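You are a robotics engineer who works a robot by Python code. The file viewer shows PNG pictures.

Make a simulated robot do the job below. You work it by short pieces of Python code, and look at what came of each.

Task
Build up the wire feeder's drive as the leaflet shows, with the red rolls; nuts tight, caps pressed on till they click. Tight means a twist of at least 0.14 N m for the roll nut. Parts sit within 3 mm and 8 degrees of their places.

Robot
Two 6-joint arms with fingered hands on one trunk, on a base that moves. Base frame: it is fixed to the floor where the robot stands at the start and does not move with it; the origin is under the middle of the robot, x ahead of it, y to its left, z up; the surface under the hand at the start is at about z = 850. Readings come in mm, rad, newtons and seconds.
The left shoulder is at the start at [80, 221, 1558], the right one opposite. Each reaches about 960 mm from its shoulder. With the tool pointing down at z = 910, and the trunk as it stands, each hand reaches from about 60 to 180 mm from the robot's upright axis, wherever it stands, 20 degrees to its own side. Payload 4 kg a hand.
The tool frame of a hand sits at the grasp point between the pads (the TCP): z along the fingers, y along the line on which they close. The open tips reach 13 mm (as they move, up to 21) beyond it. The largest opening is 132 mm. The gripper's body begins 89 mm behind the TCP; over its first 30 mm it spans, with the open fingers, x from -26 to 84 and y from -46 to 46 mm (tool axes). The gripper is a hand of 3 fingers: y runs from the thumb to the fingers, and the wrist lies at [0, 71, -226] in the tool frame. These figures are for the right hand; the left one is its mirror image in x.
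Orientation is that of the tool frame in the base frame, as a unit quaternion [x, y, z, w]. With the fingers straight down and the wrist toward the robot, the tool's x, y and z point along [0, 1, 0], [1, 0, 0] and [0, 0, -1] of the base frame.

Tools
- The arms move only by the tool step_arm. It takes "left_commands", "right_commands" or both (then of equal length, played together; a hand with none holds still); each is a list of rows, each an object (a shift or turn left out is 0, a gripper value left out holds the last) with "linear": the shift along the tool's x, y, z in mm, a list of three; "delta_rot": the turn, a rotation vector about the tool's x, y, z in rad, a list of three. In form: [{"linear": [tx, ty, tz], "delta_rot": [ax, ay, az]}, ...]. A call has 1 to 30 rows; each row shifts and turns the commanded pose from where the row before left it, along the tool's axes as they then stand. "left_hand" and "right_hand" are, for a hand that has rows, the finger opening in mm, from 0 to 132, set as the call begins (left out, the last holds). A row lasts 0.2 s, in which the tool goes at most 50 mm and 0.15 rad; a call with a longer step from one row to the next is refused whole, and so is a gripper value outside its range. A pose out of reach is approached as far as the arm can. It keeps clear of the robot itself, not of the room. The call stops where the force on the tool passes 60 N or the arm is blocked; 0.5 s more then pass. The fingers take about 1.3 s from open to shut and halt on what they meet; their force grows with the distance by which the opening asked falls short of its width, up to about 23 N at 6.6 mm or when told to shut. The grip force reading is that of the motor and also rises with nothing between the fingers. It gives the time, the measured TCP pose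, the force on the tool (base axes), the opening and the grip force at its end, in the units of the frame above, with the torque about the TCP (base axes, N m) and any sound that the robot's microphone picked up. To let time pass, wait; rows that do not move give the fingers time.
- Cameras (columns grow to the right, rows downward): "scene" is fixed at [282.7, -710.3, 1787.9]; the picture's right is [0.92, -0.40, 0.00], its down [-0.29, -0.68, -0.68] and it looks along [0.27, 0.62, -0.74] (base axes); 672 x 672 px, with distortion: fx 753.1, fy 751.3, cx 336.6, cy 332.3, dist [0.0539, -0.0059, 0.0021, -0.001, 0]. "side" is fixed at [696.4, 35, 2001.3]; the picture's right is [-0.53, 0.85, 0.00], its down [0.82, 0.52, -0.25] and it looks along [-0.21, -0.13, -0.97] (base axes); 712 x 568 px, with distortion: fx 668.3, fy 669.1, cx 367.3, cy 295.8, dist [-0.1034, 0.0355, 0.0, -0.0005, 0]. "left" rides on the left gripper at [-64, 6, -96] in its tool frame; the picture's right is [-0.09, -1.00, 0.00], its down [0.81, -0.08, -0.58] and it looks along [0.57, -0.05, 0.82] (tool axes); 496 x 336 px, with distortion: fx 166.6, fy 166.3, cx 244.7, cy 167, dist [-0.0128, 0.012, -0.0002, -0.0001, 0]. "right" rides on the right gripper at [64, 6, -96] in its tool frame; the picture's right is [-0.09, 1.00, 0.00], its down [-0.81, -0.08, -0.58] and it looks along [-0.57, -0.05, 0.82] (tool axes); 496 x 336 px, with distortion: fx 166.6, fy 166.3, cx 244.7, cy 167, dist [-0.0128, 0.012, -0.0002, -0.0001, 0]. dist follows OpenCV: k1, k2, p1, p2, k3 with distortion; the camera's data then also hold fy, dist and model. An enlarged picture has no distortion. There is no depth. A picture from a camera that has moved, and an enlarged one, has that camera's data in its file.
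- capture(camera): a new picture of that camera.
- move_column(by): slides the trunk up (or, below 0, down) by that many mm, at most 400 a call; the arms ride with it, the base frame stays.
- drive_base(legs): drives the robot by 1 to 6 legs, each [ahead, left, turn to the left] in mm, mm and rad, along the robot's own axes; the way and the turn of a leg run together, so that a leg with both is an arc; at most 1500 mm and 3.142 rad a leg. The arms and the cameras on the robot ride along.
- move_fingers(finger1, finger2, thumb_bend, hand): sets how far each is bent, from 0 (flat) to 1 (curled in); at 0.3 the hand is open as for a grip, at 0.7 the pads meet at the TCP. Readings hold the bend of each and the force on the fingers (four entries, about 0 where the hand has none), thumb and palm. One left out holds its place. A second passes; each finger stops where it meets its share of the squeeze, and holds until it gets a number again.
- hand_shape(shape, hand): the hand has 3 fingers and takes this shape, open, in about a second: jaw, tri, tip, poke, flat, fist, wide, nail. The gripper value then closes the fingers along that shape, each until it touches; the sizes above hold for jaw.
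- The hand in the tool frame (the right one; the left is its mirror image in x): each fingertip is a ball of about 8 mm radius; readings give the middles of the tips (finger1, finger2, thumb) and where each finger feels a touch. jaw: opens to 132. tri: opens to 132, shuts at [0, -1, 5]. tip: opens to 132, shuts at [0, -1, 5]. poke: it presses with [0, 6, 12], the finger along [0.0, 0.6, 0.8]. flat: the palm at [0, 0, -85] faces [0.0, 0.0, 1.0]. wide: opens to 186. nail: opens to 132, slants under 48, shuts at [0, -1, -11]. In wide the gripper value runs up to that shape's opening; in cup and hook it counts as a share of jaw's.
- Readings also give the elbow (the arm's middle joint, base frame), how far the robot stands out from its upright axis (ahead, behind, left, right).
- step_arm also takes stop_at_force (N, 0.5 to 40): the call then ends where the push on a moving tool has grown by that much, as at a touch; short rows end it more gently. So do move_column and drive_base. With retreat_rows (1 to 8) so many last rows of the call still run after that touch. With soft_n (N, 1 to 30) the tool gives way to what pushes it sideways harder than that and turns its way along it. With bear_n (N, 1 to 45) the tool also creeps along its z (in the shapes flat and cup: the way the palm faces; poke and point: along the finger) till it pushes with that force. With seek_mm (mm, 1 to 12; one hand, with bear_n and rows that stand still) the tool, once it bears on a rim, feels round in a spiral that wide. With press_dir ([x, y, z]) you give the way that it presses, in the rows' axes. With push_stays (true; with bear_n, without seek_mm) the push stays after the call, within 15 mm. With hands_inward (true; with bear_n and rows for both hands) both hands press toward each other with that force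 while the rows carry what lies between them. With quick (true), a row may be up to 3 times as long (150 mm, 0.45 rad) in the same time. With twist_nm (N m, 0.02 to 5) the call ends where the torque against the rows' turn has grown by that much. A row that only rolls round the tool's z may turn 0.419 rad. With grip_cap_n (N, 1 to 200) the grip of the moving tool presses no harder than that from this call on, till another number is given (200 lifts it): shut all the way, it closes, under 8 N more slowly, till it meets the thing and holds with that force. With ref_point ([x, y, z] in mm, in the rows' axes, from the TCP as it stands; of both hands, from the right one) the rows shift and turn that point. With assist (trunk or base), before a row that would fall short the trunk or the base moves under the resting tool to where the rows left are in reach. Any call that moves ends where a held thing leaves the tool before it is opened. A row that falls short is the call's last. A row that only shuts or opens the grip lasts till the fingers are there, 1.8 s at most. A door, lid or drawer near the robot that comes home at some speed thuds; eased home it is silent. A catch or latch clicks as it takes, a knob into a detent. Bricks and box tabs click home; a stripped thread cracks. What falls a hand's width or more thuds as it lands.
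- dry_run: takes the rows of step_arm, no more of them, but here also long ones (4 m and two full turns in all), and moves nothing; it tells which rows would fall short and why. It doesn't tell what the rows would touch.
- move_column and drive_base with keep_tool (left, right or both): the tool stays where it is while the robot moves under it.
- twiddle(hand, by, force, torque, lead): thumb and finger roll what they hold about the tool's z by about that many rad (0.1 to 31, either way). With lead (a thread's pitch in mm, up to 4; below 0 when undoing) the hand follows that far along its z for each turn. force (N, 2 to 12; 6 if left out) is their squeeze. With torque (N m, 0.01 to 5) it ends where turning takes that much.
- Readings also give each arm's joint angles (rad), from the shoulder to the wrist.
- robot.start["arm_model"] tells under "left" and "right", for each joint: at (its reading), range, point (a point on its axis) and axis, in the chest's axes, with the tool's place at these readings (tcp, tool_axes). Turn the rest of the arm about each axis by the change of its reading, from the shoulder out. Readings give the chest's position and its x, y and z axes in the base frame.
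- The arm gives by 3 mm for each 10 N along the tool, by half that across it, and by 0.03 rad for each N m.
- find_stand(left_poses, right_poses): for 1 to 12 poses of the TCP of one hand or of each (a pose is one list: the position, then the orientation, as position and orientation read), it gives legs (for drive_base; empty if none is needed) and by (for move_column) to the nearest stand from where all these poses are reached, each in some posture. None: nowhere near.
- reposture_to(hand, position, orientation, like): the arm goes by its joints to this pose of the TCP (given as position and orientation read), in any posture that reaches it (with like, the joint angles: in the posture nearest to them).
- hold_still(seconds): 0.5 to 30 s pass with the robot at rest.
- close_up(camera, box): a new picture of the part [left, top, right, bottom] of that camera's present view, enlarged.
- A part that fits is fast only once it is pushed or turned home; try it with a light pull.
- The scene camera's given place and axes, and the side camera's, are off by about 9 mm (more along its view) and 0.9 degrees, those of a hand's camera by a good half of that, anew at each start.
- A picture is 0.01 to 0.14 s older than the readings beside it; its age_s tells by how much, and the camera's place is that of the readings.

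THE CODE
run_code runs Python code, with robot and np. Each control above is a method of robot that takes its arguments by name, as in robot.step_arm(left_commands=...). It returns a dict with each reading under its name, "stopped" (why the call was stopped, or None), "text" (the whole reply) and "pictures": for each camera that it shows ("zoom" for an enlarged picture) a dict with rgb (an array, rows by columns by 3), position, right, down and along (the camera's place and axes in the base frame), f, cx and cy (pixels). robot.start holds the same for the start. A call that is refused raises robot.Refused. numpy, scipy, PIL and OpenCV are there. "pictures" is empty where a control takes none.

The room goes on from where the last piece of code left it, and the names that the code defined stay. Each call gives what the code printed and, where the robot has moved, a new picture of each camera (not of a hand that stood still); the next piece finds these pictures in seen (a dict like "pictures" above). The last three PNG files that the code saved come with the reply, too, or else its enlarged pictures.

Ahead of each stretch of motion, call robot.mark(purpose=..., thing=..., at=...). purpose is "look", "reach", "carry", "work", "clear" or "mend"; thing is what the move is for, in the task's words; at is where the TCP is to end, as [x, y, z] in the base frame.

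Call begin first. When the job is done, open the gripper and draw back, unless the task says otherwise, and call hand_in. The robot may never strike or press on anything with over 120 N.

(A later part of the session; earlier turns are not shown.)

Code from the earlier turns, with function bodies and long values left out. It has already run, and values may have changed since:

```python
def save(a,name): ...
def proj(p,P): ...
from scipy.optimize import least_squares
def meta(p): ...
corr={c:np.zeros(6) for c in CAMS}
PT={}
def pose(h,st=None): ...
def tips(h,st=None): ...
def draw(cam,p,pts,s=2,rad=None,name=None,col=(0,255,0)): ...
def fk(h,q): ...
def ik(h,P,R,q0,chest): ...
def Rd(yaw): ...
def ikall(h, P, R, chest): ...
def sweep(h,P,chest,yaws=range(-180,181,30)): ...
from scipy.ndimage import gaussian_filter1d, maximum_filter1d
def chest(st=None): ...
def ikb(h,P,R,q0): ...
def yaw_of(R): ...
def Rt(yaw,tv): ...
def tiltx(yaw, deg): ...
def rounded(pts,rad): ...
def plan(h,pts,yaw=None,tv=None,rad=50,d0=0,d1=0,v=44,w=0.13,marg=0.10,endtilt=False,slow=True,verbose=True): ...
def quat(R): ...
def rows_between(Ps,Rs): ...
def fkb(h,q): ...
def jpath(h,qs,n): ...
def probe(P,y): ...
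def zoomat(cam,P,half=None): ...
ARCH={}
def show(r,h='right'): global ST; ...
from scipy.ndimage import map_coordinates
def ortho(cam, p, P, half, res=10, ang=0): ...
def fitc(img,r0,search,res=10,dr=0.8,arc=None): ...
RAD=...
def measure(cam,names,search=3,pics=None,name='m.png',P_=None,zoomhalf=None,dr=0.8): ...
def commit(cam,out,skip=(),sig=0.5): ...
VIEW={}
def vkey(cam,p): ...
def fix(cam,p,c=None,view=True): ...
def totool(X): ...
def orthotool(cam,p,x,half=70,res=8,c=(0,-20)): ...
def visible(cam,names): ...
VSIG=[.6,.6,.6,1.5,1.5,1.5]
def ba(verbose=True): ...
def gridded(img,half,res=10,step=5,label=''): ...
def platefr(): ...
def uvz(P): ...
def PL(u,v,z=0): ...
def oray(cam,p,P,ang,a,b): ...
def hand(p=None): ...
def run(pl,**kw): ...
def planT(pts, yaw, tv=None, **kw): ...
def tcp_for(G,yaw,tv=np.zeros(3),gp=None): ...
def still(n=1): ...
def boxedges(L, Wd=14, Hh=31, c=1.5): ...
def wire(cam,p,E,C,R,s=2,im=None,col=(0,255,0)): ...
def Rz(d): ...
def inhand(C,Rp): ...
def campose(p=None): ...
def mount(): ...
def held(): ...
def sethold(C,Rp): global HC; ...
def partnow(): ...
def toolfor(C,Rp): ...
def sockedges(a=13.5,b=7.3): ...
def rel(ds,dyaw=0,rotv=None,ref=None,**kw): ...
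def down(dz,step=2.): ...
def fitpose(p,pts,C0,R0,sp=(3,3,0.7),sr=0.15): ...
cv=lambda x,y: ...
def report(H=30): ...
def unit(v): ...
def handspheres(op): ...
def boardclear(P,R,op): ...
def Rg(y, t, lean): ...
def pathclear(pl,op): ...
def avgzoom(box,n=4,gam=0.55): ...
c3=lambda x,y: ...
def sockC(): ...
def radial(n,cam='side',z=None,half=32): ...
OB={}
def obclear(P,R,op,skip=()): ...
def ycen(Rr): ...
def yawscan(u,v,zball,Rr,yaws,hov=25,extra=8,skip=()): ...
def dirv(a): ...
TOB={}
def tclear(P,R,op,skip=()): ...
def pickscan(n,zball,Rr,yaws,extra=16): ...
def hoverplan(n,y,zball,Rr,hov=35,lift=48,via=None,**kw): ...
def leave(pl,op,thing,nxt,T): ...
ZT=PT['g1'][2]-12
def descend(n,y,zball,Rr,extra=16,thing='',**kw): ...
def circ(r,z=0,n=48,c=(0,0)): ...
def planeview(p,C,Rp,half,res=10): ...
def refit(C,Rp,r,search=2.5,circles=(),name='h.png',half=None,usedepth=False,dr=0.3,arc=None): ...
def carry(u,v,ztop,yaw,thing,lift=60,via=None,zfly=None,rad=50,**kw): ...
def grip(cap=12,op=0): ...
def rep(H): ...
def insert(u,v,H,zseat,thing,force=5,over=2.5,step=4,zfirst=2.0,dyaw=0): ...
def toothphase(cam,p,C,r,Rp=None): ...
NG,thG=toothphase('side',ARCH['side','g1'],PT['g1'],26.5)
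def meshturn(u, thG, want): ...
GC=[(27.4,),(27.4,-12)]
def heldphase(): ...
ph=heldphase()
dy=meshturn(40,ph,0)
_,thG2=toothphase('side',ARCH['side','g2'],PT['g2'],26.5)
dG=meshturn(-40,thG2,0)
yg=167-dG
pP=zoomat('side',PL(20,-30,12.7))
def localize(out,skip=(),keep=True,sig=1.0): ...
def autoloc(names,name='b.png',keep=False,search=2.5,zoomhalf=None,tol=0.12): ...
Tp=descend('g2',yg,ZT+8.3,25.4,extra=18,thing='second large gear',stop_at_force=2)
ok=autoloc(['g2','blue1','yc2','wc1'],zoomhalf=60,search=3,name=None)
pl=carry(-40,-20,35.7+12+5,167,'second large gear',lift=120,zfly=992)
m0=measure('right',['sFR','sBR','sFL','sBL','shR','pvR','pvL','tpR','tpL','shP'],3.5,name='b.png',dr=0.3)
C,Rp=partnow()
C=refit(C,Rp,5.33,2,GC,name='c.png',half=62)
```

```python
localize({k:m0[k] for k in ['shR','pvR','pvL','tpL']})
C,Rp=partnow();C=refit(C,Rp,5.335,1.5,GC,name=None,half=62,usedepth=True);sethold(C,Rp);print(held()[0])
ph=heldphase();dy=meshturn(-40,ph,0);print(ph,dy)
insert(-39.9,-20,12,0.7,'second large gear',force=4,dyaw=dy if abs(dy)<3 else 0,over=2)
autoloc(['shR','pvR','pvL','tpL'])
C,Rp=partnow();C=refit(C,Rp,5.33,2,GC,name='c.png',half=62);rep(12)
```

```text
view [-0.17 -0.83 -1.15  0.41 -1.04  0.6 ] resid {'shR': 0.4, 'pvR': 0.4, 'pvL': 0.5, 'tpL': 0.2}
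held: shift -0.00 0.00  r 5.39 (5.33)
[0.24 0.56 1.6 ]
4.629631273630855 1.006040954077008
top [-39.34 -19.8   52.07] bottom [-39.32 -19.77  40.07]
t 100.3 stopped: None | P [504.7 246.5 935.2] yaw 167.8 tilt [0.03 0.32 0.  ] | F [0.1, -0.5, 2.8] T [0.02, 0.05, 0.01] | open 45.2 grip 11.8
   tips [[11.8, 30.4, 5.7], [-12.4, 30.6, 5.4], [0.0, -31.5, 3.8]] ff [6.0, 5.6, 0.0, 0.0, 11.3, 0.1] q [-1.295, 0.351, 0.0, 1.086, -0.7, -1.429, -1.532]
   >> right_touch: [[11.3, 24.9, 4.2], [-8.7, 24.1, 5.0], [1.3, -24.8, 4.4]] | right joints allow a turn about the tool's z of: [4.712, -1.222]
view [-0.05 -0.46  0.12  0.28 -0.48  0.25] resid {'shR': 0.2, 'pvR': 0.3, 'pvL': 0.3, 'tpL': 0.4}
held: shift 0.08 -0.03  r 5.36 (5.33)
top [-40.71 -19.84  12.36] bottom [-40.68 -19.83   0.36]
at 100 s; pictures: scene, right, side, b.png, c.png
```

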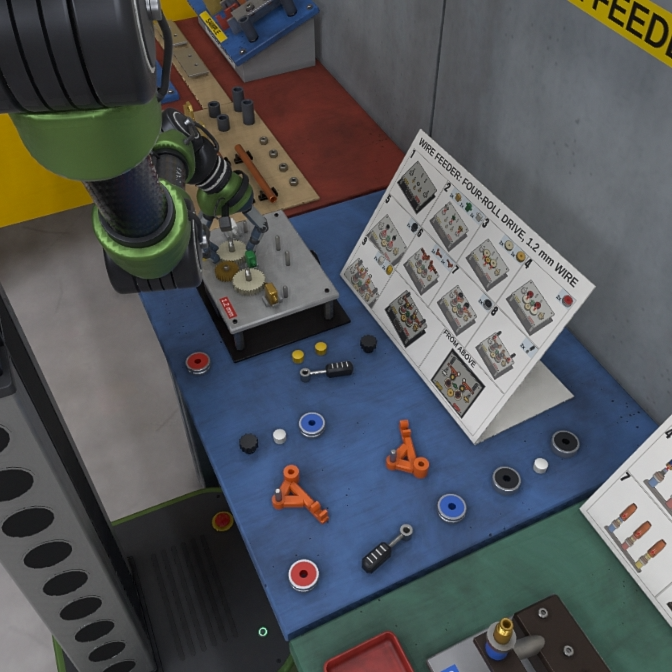

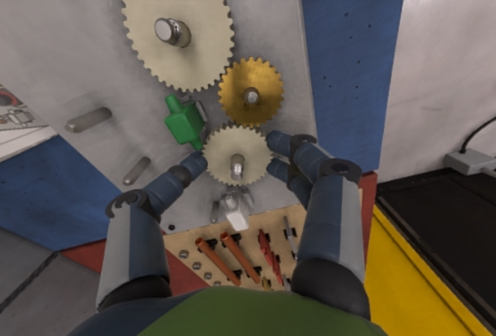

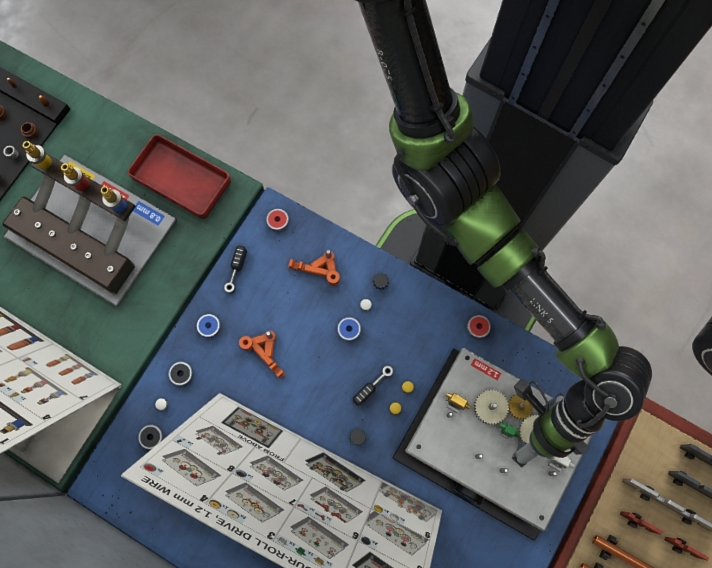

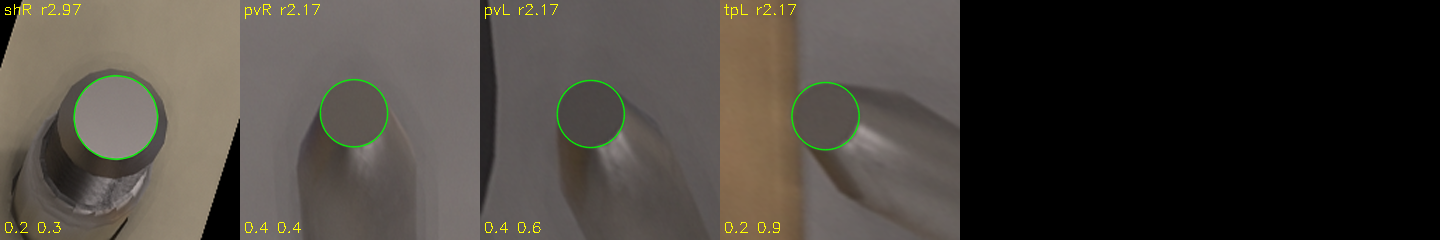

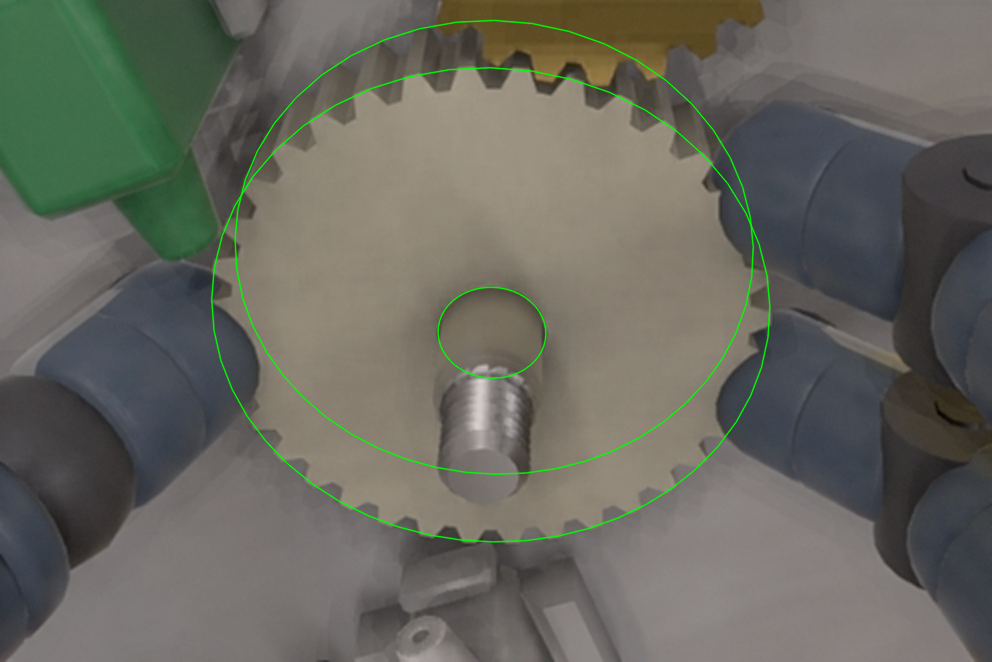

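```python
OB['gearL']=('c',-40,-20,26.5,0,12.7);OB['gearR']=('c',40,-20,26.5,0,12.7)
yawscan(-40,-20,22.4,20,[160,170,180,190,200],hov=30,extra=8,skip=('gearL','gearR','pinion'))
yawscan(40,-20,22.4,20,[160,170,180,190,200],hov=30,extra=8,skip=('gearL','gearR','pinion'))
pickscan('red1',ZT+9.7,20,[150,165,180,195,210,225])
pickscan('red2',ZT+9.7,20,[45,60,75,90,105])
```

```text
160 (3.2, 'nzC') (np.float64(0.4), 5) | 170 (8.1, 'nzC') (np.float64(0.5), 5) | 180 (13.0, 'nzC') (np.float64(0.58), 0) | 190 (11.0, 'pinP') (np.float64(0.59), 0) | 200 (6.5, 'pinP') (np.float64(0.6), 0) | 
160 (5.0, 'pinP') (np.float64(0.37), 5) | 170 (9.1, 'pinP') (np.float64(0.48), 5) | 180 (13.9, 'pinP') (np.float64(0.59), 5) | 190 (10.1, 'nzC') (np.float64(0.66), 0) | 200 (5.1, 'nzC') (np.float64(0.68), 0) | 
   150 (12.8, 'plate') (0.27, 5, array([  77., -214.]))
   165 (-2.1, 'plate') (0.36, 0, array([  76., -231.]))
   180 (-11.5, 'plate') (0.35, 0, array([  75., -249.]))
   195 (-10.4, 'plate') (0.36, 0, array([  73., -267.]))
   210 (-5.2, 'plate') (0.39, 0, array([  70., -282.]))
   225 (3.6, 'plate') (0.44, 0, array([  66., -294.]))
   45 (20.9, 'aA') (0.34, 5, array([ -71., -171.]))
   60 (20.4, 'aA') (0.49, 5, array([ -87., -172.]))
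   75 (21.1, 'aA') (0.54, 1, array([-102., -171.]))
   90 (28.2, 'aA') (0.5, 1, array([-114., -163.]))
   105 (39.1, 'aA') (0.46, 1, array([-121., -145.]))
at 100 s; pictures: none, as the robot has not moved
```

```python
Tp,pl=hoverplan('red1',148,ZT+9.7,20,via=[[425,150,985]],lift=52,hov=40)
print(pl['Ps']);print(min(tclear(P,R,56,('red1',)) for P,R in zip(pl['Ps'],pl['Rs'])))
leave(pl,56,'second large gear','red roll',Tp)
m0=autoloc(['red1','sFR','shP','shR','shL','sFL','tpR','yc1','eye1'],search=4,zoomhalf=55)
print(hand()[0],Tp)
pP=zoomat('scene',PL(0,-25,12.7));im=wire('scene',pP,circ(27.4),PL(39.9,-20,12.7),np.eye(3),2);save(wire('scene',pP,circ(27.4),PL(-39.9,-20,12.7),np.eye(3),2,im),'a.png')
```

```text
plan right: 9 rows, L 283, tilt max 0 deg, worst margin (np.float64(0.15), 5, 5), ik err 0.0, q end [-1.49 -0.08  0.    1.54 -0.62 -1.78 -1.12]
[[504.7  246.5  935.2 ]
 [504.7  246.5  953.55]
 [496.3  236.32 980.64]
 [469.89 204.28 985.89]
 [443.27 171.57 984.03]
 [418.72 138.23 976.07]
 [398.04 105.64 959.27]
 [386.95  87.47 934.61]
 [386.46  86.66 915.9 ]
 [386.46  86.66 905.33]]
(-0.0, 'plate')
t 101.5 stopped: None | P [505.8 245.5 935.1] yaw 167.8 tilt [-0.11  0.5   0.  ] | F [0.0, -0.2, 2.1] T [-0.01, 0.03, -0.04] | open 56.3 grip 0.0
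   tips [[12.0, 36.0, 4.2], [-11.6, 35.0, 5.0], [0.5, -36.9, 3.4]] ff [0.6, 0.9, 0.1, 0.0, 0.9, 0.0] q [-1.293, 0.351, 0.0, 1.086, -0.7, -1.426, -1.532]
   >> right_touch: [[11.1, 37.0, 13.6], [-11.7, 36.5, 14.2], [-0.8, -41.2, 13.9]] | right joints allow a turn about the tool's z of: [4.712, -1.222]
t 103.9 stopped: None | P [387.4  87.5 902.8] yaw 148.1 tilt [ 0.12 -0.46  0.  ] | F [0.7, 0.4, 0.7] T [0.0, 0.0, 0.02] | open 56.3 grip 0.1
   tips [[12.0, 36.0, 4.2], [-10.9, 35.5, 5.2], [0.5, -36.9, 3.4]] ff [0.0, 0.0, 0.0, 0.0, 0.0, 0.0] q [-1.503, -0.077, 0.0, 1.531, -0.625, -1.78, -1.11]
   >> right joints allow a turn about the tool's z of: [0.524, -1.745]
skipped ['shP', 'sFL', 'tpR']
dropped shL
view [ 0.12  0.57  0.55  0.16 -1.54  0.36] resid {'red1': 2.2, 'sFR': 0.8, 'shR': 2.8, 'yc1': 2.5, 'eye1': 0.3}
[386.97  87.5  904.1 ] [386.33  86.66 866.13]
at 104 s; pictures: scene, right, side, b.png, a.png
```

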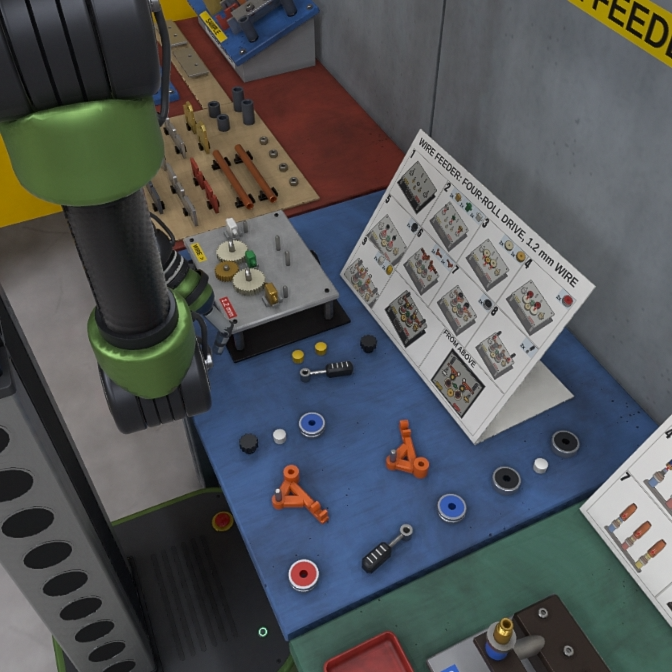

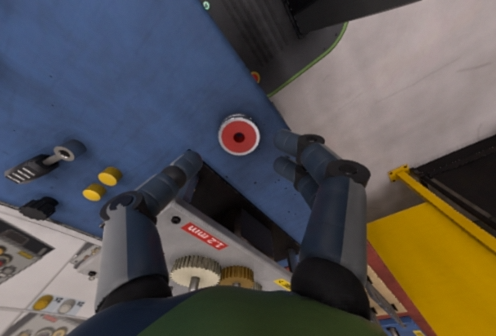

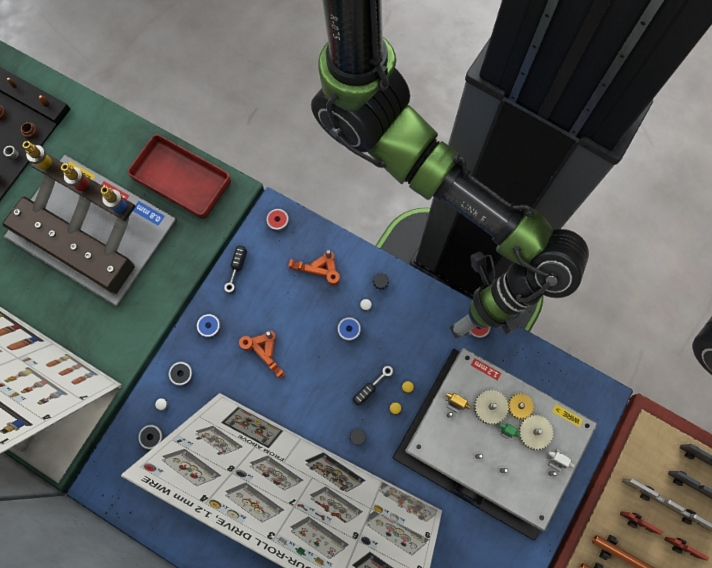

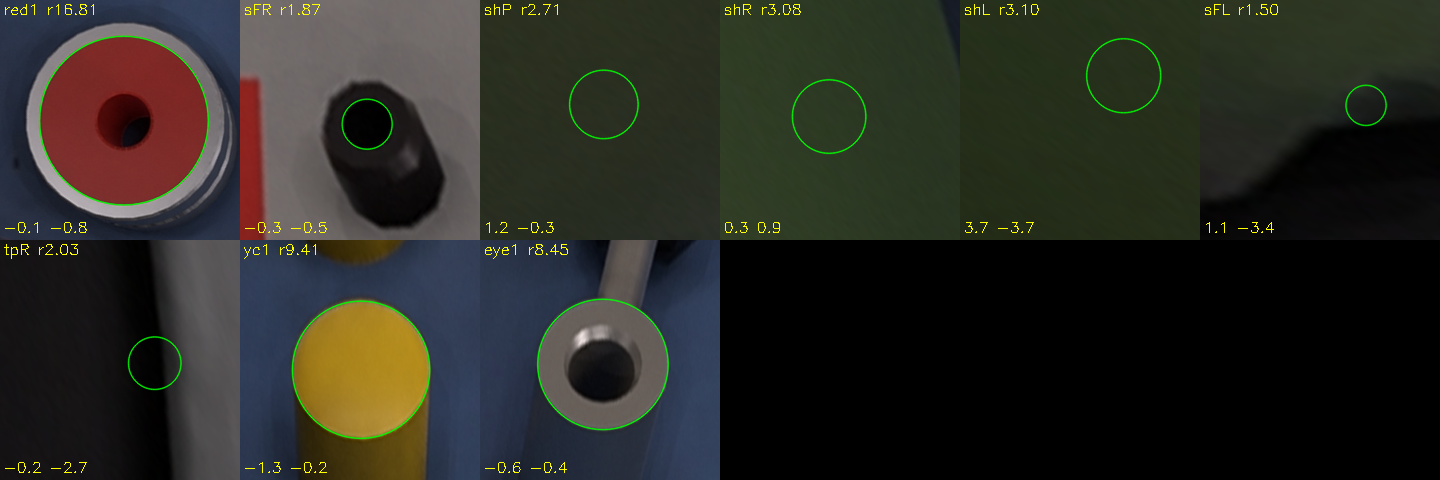

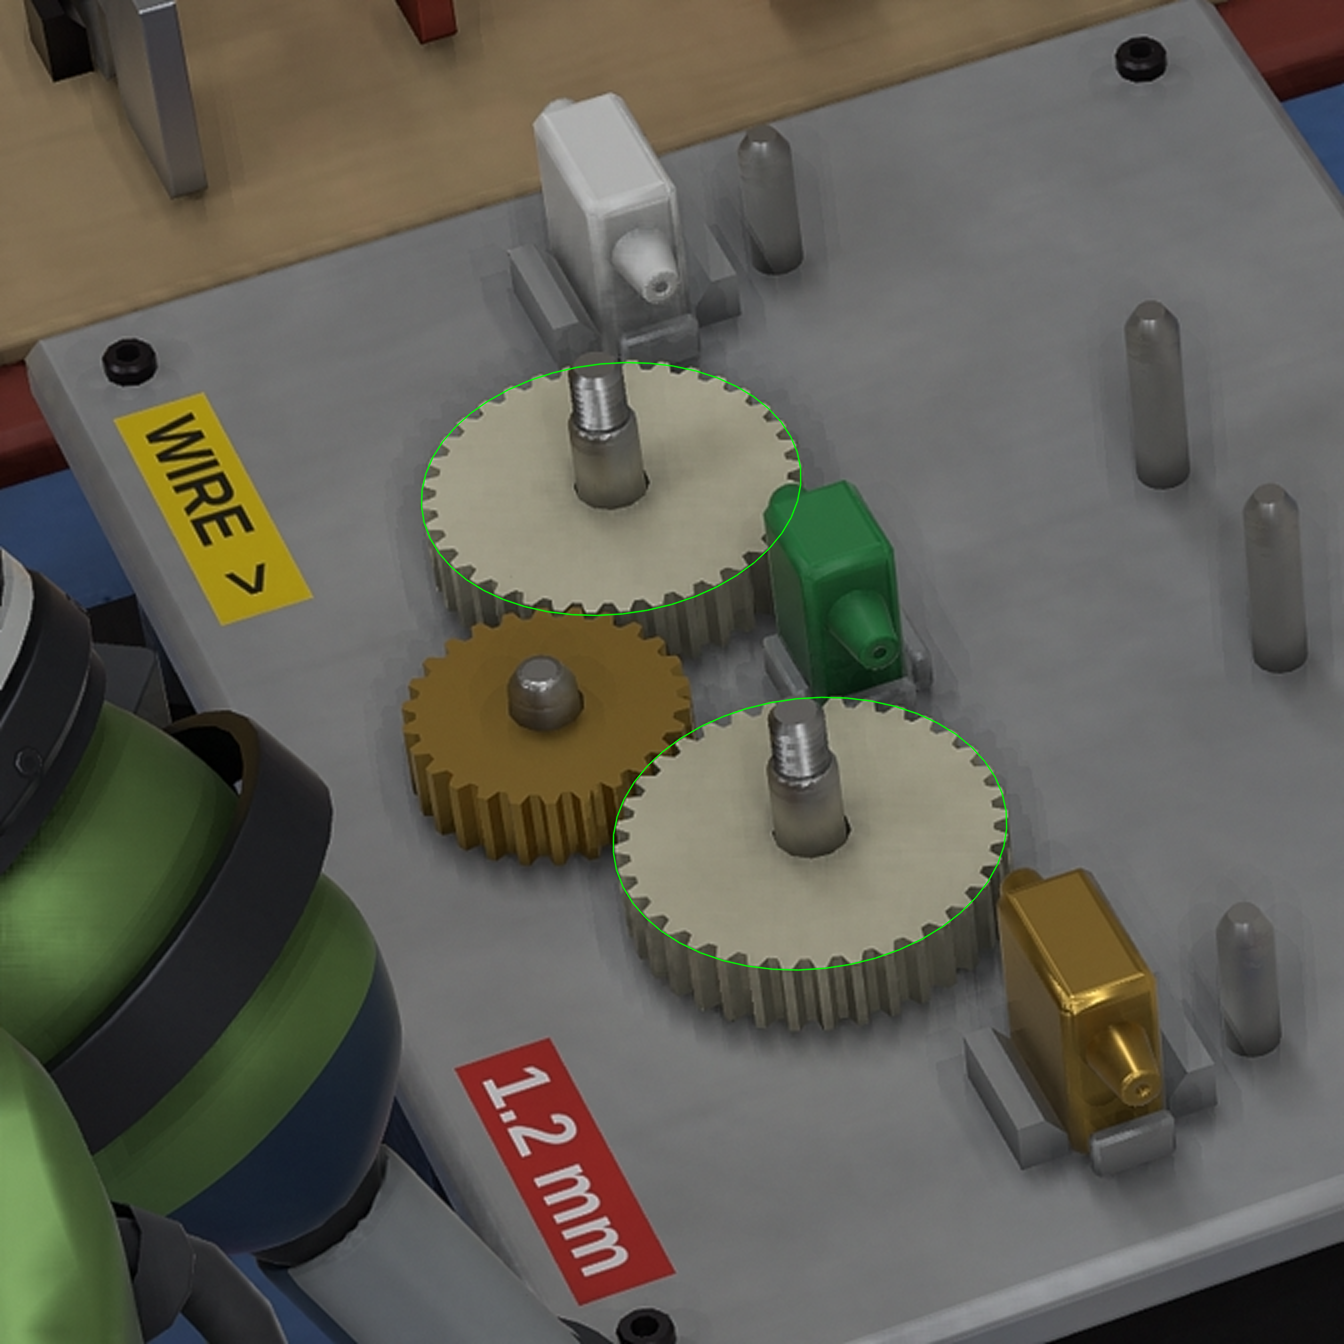

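```python
autoloc(['red1','sFR','eye1'],search=3,zoomhalf=55,name=None)
Tp=descend('red1',148,ZT+9.3,20,extra=19,thing='red roll',stop_at_force=2)
ok=autoloc(['red1','eye1','yc1'],zoomhalf=60,search=3,name=None)
print(hand()[0],Tp)
assert 'red1' in ok and np.linalg.norm((hand()[0]-Tp)[:2])<2.5 and hand()[0][2]-ZT<15.8
grip(12)
RC=[(20,-0.7),(20,-13.3),(5.3,)]
C=refit(PT['red1'].copy(),np.eye(3),16.88,3.5,RC,name='a.png',half=55,usedepth=True);sethold(C,np.eye(3));print(held()[0])
del TOB['red1']
pl=carry(-40,-20,35.7+14+5,180,'red roll',lift=125,zfly=994,rad=40)
print(min(tclear(P,R,40) for P,R in zip(pl['Ps'],pl['Rs'])),min(obclear(P,R,40) for P,R in zip(pl['Ps'],pl['Rs'])))
run(pl)
autoloc(['shR','pvR','pvL','tpL','tpR'],search=3.5,keep=True)
C,Rp=partnow();C=refit(C,Rp,16.88,2,RC,name='c.png',half=55,usedepth=True);sethold(C,Rp);rep(14)
```

```text
view [ 0.27  0.43  0.01 -0.53 -0.15  0.08] resid {'red1': 0.8, 'sFR': 0.6, 'eye1': 0.4}
plan right: 3 rows, L 39, tilt max 0 deg, worst margin (np.float64(0.27), 5, 0), ik err 0.0, q end [-1.49 -0.05  0.    1.38 -0.61 -1.67 -1.05]
t 106.0 stopped: None | P [387.3  85.9 864.2] yaw 148.2 tilt [0.14 0.21 0.  ] | F [0.0, -0.6, 0.4] T [0.01, 0.01, 0.02] | open 56.3 grip 0.0
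   tips [[12.0, 36.0, 4.2], [-10.9, 35.5, 5.2], [0.5, -36.9, 3.4]] ff [0.4, 0.0, 0.1, 0.0, 0.0, 0.0] q [-1.492, -0.051, 0.0, 1.386, -0.609, -1.677, -1.049]
   >> right_touch: [[12.1, 37.6, 14.7], -, -] | right joints allow a turn about the tool's z of: [4.363, -1.745]
view [-0.42  0.41 -0.61 -0.97 -0.99  0.5 ] resid {'red1': 0.2, 'eye1': 0.7, 'yc1': 2.9}
[387.26  85.73 865.24] [386.33  86.66 865.73]
t 107.4 stopped: None | P [387.3  85.9 864. ] yaw 148.2 tilt [0.14 0.21 0.  ] | F [0.3, 0.4, -0.1] T [-0.02, 0.02, 0.01] | open 34.7 grip 11.9
   tips [[12.3, 24.3, 5.2], [-11.9, 25.4, 5.5], [-0.1, -25.5, 3.2]] ff [3.2, 3.4, 0.0, 0.0, 6.0, 0.0] q [-1.492, -0.051, 0.0, 1.386, -0.609, -1.676, -1.049]
   >> right_touch: [[9.2, 19.7, 5.5], [-8.2, 20.6, 6.4], [-1.1, -17.8, 2.8]] | right joints allow a turn about the tool's z of: [4.363, -1.745]
held: shift -0.20 -0.78  r 16.77 (16.88)
[-0.06  1.32 -0.92]
plan right: 10 rows, L 321, tilt max 0 deg, worst margin (np.float64(0.19), 5, 2), ik err 0.0, q end [-1.28  0.28  0.    1.31 -0.67 -1.4  -1.8 ]
(14.5, 'plate') (18.6, 'shL')
t 110.0 stopped: None | P [505.7 242.9 978. ] yaw 179.8 tilt [-0.16  0.49  0.  ] | F [0.2, 1.0, -1.2] T [-0.01, -0.03, 0.01] | open 33.5 grip 12.1
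   tips [[12.3, 24.3, 5.2], [-11.9, 25.4, 5.5], [0.2, -24.1, 2.6]] ff [5.4, 5.5, 0.0, 0.0, 10.4, 0.1] q [-1.288, 0.276, 0.0, 1.318, -0.668, -1.412, -1.803]
   >> right_touch: [[8.7, 18.1, 5.6], [-8.0, 20.9, 5.3], [-0.7, -17.4, 2.7]] | right joints allow a turn about the tool's z of: [1.222, -1.047]
skipped ['tpR']
view [ 0.29 -0.6  -1.05  0.25 -0.17  0.45] resid {'shR': 0.3, 'pvR': 0.2, 'pvL': 0.3, 'tpL': 0.4}
held: shift -0.54 0.43  r 16.89 (16.88)
top [-37.45 -21.94  56.14] bottom [-37.42 -22.    42.14]
at 110 s; pictures: scene, right, side, a.png, b.png, c.png
```

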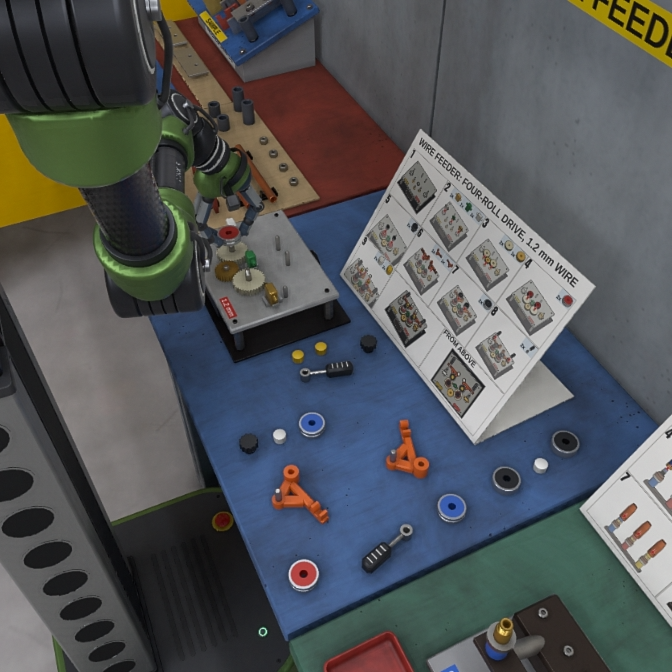

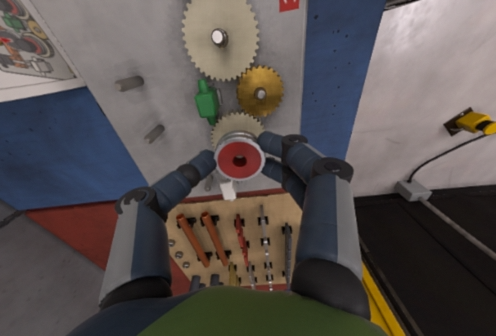

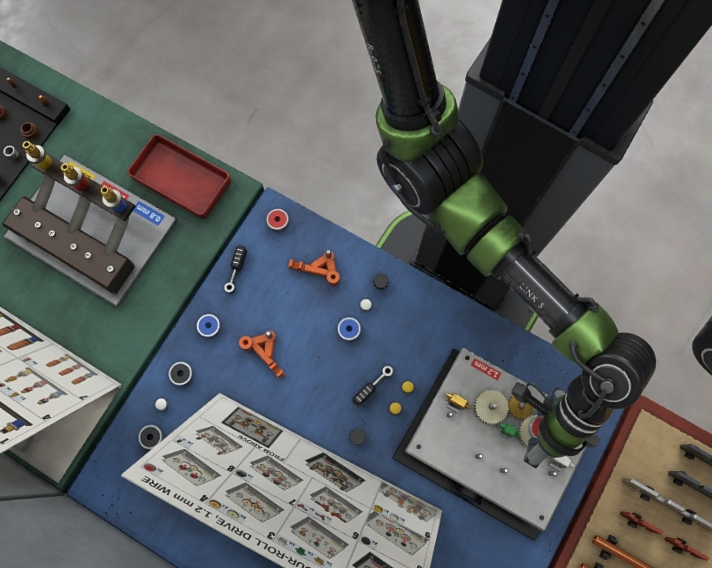

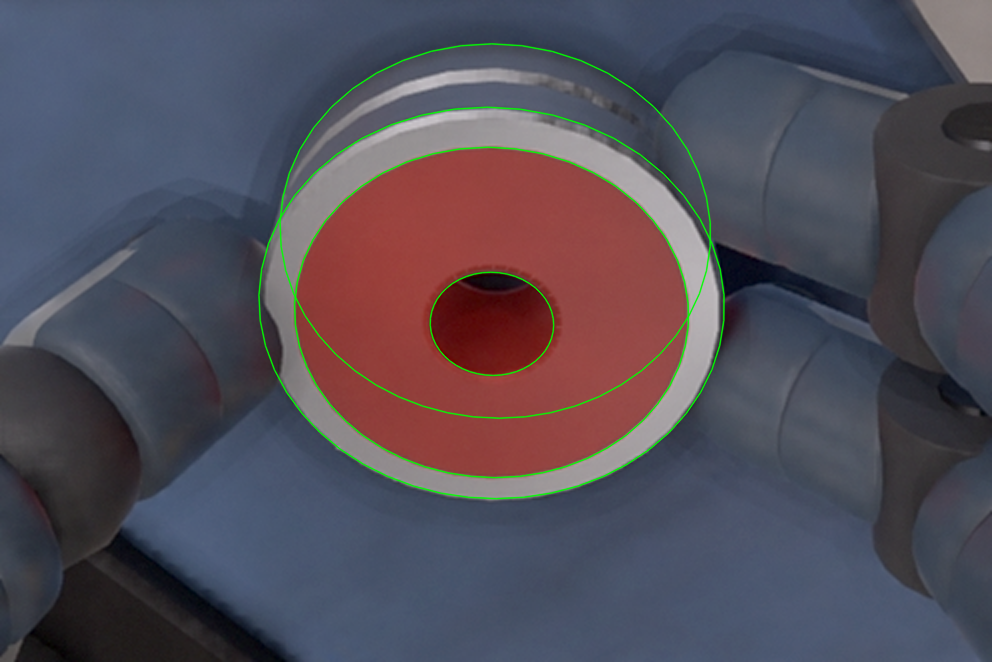

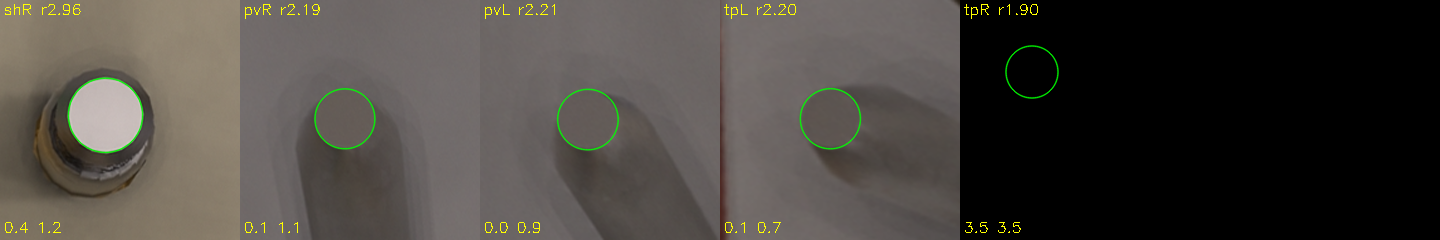

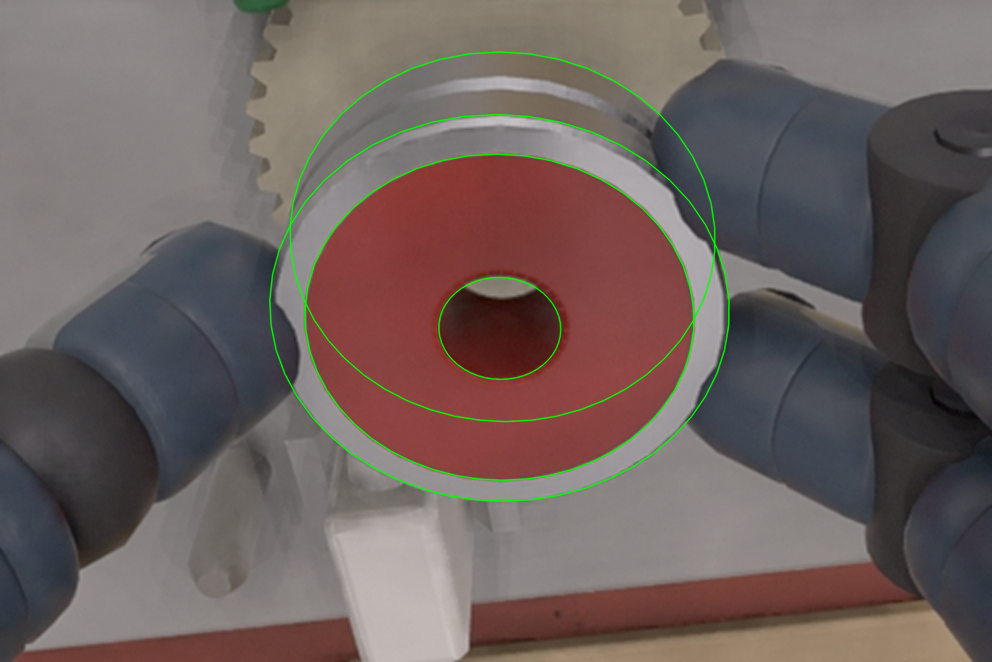

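```python
import inspect
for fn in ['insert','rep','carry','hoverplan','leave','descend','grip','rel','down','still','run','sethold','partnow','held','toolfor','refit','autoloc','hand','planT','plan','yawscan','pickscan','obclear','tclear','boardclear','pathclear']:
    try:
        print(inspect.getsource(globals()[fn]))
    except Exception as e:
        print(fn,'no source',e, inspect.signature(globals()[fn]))
print(pose())
rep(14)
```

```text
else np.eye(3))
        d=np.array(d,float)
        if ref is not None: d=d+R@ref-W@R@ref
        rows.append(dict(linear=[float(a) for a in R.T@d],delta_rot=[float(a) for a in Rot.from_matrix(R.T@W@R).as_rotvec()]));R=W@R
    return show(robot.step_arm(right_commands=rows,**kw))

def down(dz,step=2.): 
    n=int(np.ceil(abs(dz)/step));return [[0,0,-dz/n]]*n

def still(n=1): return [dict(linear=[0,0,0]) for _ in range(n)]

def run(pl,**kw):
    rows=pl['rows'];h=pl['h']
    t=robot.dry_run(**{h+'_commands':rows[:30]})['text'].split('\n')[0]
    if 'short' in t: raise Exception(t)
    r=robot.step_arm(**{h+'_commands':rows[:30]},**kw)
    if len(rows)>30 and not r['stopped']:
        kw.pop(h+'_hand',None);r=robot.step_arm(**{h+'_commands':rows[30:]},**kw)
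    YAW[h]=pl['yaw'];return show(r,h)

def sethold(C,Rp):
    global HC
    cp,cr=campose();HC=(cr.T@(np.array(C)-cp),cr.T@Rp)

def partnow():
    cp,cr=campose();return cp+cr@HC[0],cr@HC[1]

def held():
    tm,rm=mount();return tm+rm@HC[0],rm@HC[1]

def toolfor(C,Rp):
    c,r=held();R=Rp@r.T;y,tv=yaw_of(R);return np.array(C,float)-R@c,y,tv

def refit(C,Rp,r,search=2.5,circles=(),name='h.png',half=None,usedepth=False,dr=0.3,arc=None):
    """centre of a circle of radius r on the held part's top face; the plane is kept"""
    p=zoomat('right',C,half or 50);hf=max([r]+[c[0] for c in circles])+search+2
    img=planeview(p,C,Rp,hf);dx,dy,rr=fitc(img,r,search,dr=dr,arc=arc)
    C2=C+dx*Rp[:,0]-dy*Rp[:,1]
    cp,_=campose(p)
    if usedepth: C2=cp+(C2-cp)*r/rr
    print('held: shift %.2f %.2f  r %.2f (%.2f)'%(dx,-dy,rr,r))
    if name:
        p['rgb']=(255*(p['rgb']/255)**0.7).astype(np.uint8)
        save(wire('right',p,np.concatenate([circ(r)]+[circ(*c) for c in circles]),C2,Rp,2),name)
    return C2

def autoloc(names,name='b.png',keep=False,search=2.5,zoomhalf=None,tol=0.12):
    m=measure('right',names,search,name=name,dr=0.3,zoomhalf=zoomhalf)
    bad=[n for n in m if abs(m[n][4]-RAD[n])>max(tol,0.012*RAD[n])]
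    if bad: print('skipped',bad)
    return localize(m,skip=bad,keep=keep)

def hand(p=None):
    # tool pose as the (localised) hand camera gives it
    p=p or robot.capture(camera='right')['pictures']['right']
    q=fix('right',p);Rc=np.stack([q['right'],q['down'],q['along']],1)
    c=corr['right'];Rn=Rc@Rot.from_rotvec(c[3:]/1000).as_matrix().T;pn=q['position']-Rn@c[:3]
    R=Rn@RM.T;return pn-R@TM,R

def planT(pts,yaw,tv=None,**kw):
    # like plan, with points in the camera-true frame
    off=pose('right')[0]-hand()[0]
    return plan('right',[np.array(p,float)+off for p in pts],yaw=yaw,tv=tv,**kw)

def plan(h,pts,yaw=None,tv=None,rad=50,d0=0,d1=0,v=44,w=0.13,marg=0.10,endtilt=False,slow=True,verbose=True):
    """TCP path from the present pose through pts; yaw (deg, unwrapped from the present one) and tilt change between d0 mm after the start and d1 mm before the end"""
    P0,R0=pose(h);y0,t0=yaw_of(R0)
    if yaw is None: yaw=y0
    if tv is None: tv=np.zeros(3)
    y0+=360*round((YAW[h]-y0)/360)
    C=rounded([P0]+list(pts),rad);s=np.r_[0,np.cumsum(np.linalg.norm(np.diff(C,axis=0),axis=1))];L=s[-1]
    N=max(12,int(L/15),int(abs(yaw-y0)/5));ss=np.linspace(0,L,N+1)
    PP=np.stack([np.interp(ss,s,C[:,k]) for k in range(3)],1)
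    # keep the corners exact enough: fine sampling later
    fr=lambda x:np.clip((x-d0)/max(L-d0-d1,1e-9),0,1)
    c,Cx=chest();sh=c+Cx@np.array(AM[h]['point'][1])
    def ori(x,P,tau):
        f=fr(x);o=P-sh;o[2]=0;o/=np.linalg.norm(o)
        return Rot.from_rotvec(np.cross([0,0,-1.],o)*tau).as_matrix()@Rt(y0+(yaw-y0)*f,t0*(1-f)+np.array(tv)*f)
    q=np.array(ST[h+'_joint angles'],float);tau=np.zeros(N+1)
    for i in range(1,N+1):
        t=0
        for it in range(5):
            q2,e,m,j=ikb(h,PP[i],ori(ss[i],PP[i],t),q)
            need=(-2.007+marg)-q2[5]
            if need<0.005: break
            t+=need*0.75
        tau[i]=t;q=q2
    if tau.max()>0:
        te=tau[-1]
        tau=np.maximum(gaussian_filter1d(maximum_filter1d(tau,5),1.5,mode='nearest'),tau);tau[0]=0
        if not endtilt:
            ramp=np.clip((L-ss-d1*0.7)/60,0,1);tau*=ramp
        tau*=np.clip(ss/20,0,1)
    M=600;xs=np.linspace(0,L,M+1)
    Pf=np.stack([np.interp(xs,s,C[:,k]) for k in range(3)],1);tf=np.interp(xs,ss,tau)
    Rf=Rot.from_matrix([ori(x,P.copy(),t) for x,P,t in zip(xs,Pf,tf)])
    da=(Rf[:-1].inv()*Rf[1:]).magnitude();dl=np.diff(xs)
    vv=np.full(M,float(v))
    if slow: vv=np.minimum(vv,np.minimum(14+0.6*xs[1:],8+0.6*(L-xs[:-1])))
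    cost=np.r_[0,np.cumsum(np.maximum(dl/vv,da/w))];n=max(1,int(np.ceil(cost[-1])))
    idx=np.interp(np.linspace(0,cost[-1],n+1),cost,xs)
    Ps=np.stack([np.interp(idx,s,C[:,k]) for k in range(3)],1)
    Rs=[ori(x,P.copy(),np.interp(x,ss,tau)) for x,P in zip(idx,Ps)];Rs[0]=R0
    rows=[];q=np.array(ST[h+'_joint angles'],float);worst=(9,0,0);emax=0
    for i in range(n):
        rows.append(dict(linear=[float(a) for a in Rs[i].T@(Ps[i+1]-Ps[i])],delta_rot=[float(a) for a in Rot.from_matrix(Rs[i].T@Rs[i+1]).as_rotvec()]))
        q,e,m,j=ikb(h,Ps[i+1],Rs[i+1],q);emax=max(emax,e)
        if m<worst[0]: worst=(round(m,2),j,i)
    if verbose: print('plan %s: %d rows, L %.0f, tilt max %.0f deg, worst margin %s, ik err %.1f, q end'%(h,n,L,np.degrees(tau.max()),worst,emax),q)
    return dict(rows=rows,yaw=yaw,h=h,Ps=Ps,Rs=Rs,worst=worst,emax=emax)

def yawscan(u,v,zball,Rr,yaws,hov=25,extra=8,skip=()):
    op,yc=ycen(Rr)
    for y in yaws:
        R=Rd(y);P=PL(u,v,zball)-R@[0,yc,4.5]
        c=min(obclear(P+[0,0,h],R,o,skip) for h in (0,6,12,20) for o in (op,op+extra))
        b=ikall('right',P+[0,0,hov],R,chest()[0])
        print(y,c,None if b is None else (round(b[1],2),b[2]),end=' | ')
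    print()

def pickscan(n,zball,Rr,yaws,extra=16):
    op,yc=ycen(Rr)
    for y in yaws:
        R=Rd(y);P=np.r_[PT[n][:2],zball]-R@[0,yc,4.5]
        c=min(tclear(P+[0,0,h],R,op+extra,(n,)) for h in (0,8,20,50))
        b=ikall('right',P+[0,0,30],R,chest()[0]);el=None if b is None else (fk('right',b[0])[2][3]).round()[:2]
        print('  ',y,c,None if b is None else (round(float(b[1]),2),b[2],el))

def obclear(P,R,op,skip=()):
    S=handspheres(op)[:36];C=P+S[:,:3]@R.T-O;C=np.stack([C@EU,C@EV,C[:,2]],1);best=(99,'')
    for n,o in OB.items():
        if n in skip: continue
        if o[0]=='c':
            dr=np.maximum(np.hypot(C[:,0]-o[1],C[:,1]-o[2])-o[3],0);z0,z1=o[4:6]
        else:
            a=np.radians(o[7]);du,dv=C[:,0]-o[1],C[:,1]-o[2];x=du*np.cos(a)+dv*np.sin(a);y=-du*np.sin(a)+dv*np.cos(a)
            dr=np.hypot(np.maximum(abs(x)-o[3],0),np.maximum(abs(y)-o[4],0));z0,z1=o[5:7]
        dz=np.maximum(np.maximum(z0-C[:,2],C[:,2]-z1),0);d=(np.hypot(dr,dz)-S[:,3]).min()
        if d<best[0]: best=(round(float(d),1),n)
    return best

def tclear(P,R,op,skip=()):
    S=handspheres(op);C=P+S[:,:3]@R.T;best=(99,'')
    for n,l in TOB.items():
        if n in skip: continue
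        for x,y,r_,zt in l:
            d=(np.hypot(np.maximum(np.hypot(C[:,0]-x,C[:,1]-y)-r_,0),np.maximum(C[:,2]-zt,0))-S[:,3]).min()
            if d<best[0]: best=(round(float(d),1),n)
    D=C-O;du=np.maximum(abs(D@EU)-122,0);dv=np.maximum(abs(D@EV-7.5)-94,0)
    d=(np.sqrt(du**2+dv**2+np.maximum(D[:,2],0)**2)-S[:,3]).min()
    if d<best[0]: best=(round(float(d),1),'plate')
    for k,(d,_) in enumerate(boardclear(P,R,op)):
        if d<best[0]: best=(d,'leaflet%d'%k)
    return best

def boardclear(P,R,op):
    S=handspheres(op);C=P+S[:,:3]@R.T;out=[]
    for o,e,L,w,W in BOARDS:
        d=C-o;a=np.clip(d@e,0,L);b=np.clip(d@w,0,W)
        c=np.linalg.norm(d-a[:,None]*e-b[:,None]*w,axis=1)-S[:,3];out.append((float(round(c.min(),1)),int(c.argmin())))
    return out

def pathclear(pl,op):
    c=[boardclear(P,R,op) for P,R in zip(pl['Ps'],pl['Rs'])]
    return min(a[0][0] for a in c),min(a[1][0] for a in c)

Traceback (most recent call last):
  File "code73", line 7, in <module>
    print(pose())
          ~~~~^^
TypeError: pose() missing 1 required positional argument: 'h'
at 110 s; pictures: none, as the robot has not moved
```

```python
print(pose('right'))
rep(14)
```

```text
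(array([505.7, 242.9, 978. ]), array([[-0.  , -1.  , -0.01],
       [-1.  ,  0.  , -0.  ],
       [ 0.  ,  0.01, -1.  ]]))
top [-37.45 -21.94  56.14] bottom [-37.42 -22.    42.14]
at 110 s; pictures: none, as the robot has not moved
```

```python
insert(-39.9,-20,14,12.7,'red roll',force=4,over=2)
autoloc(['shR','pvR','pvL','tpL'])
rep(14)
```

```text
top [-37.45 -21.94  56.14] bottom [-37.42 -22.    42.14]
t 112.0 stopped: stopped in row 7 (right hand): the force on the tool changed by as much as was asked; the commanded pose now lies on the row's line, as far along as the tool got | P [507.5 246.9 959.3] yaw 179.8 tilt [-0.24  0.41  0.  ] | F [-1.3, -1.4, -0.6] T [-0.01, 0.01, 0.02] | open 33.6 grip 11.2
   tips [[12.3, 24.3, 5.2], [-11.9, 25.4, 5.5], [0.2, -24.1, 2.6]] ff [6.7, 5.4, 0.0, 0.1, 10.2, 0.1] q [-1.285, 0.295, 0.0, 1.239, -0.675, -1.367, -1.768]
   >> right_touch: [[9.4, 18.8, 4.3], [-8.0, 20.1, 4.4], [-0.8, -17.3, 2.7]] | right joints allow a turn about the tool's z of: [4.887, -1.047] | stopped in row 7 (right hand): the force on the tool changed by as much as was asked; the commanded pose now lies on the row's line, as far along as the tool got
view [ 0.26  0.04 -0.33  0.03  0.29 -0.34] resid {'shR': 0.2, 'pvR': 0.4, 'pvL': 0.1, 'tpL': 0.1}
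top [-40.91 -19.54  38.26] bottom [-40.86 -19.6   24.26]
at 112 s; pictures: scene, right, side, b.png
```

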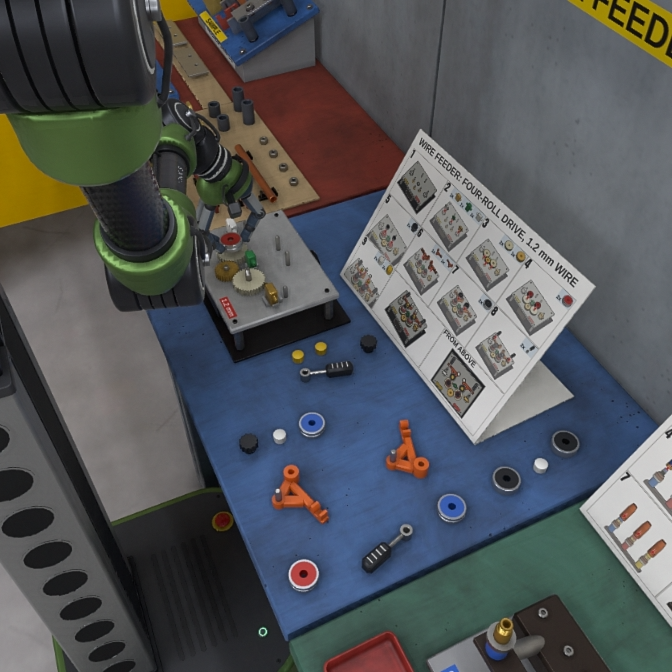

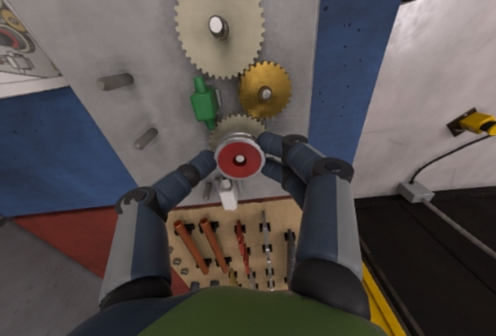

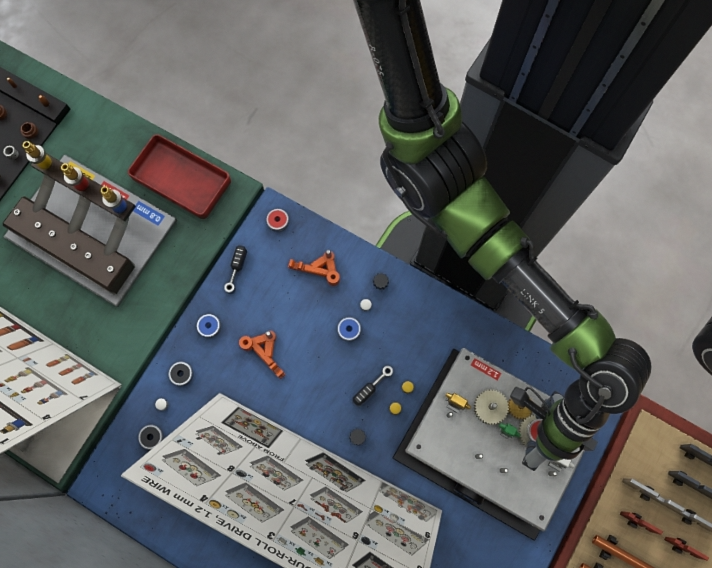

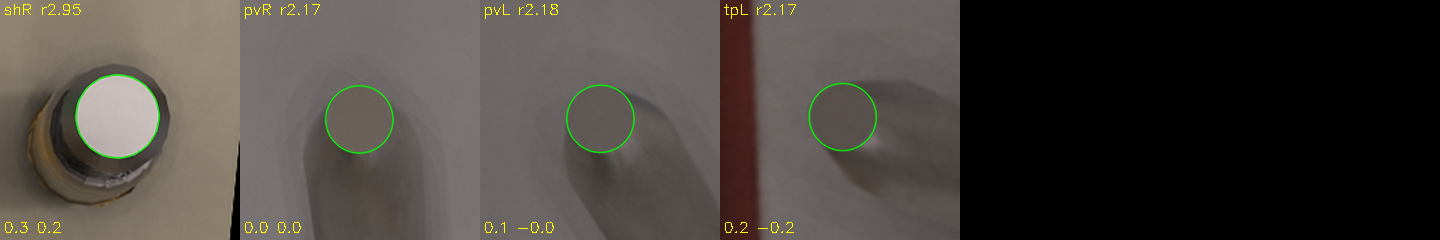

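```python
insert(-39.9,-20,14,12.7,'red roll',force=5,over=2,zfirst=0.5,step=3)
autoloc(['shR','pvR','pvL','tpL'],name=None)
rep(14)
C,Rp=partnow();C2=refit(C,Rp,16.88,circles=RC);print(uvz(C2))
```

```text
top [-40.91 -19.54  38.26] bottom [-40.86 -19.6   24.26]
t 114.1 stopped: stopped in row 6 (right hand): the force on the tool changed by as much as was asked; the commanded pose now lies on the row's line, as far along as the tool got | P [507.5 245.9 948.6] yaw 179.8 tilt [-0.16  0.49  0.  ] | F [0.1, -1.1, -0.4] T [0.03, -0.02, -0.01] | open 33.9 grip 11.9
   tips [[12.3, 24.3, 5.2], [-11.9, 25.4, 5.5], [0.2, -24.1, 2.6]] ff [6.5, 5.9, 0.1, 0.0, 10.7, 0.0] q [-1.286, 0.298, 0.0, 1.201, -0.679, -1.337, -1.744]
   >> right_touch: [[8.4, 19.5, 5.3], [-7.7, 20.0, 5.4], [-0.8, -16.6, 3.0]] | right joints allow a turn about the tool's z of: [4.887, -1.047] | stopped in row 6 (right hand): the force on the tool changed by as much as was asked; the commanded pose now lies on the row's line, as far along as the tool got
view [ 0.22 -0.17 -0.99 -0.25 -0.06  0.24] resid {'shR': 0.3, 'pvR': 0.5, 'pvL': 0.4, 'tpL': 0.3}
top [-40.61 -19.85  26.61] bottom [-40.57 -19.92  12.61]
held: shift 0.02 -0.11  r 16.93 (16.88)
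[-40.53 -19.78  26.61]
at 114 s; pictures: scene, right, side, h.png
```

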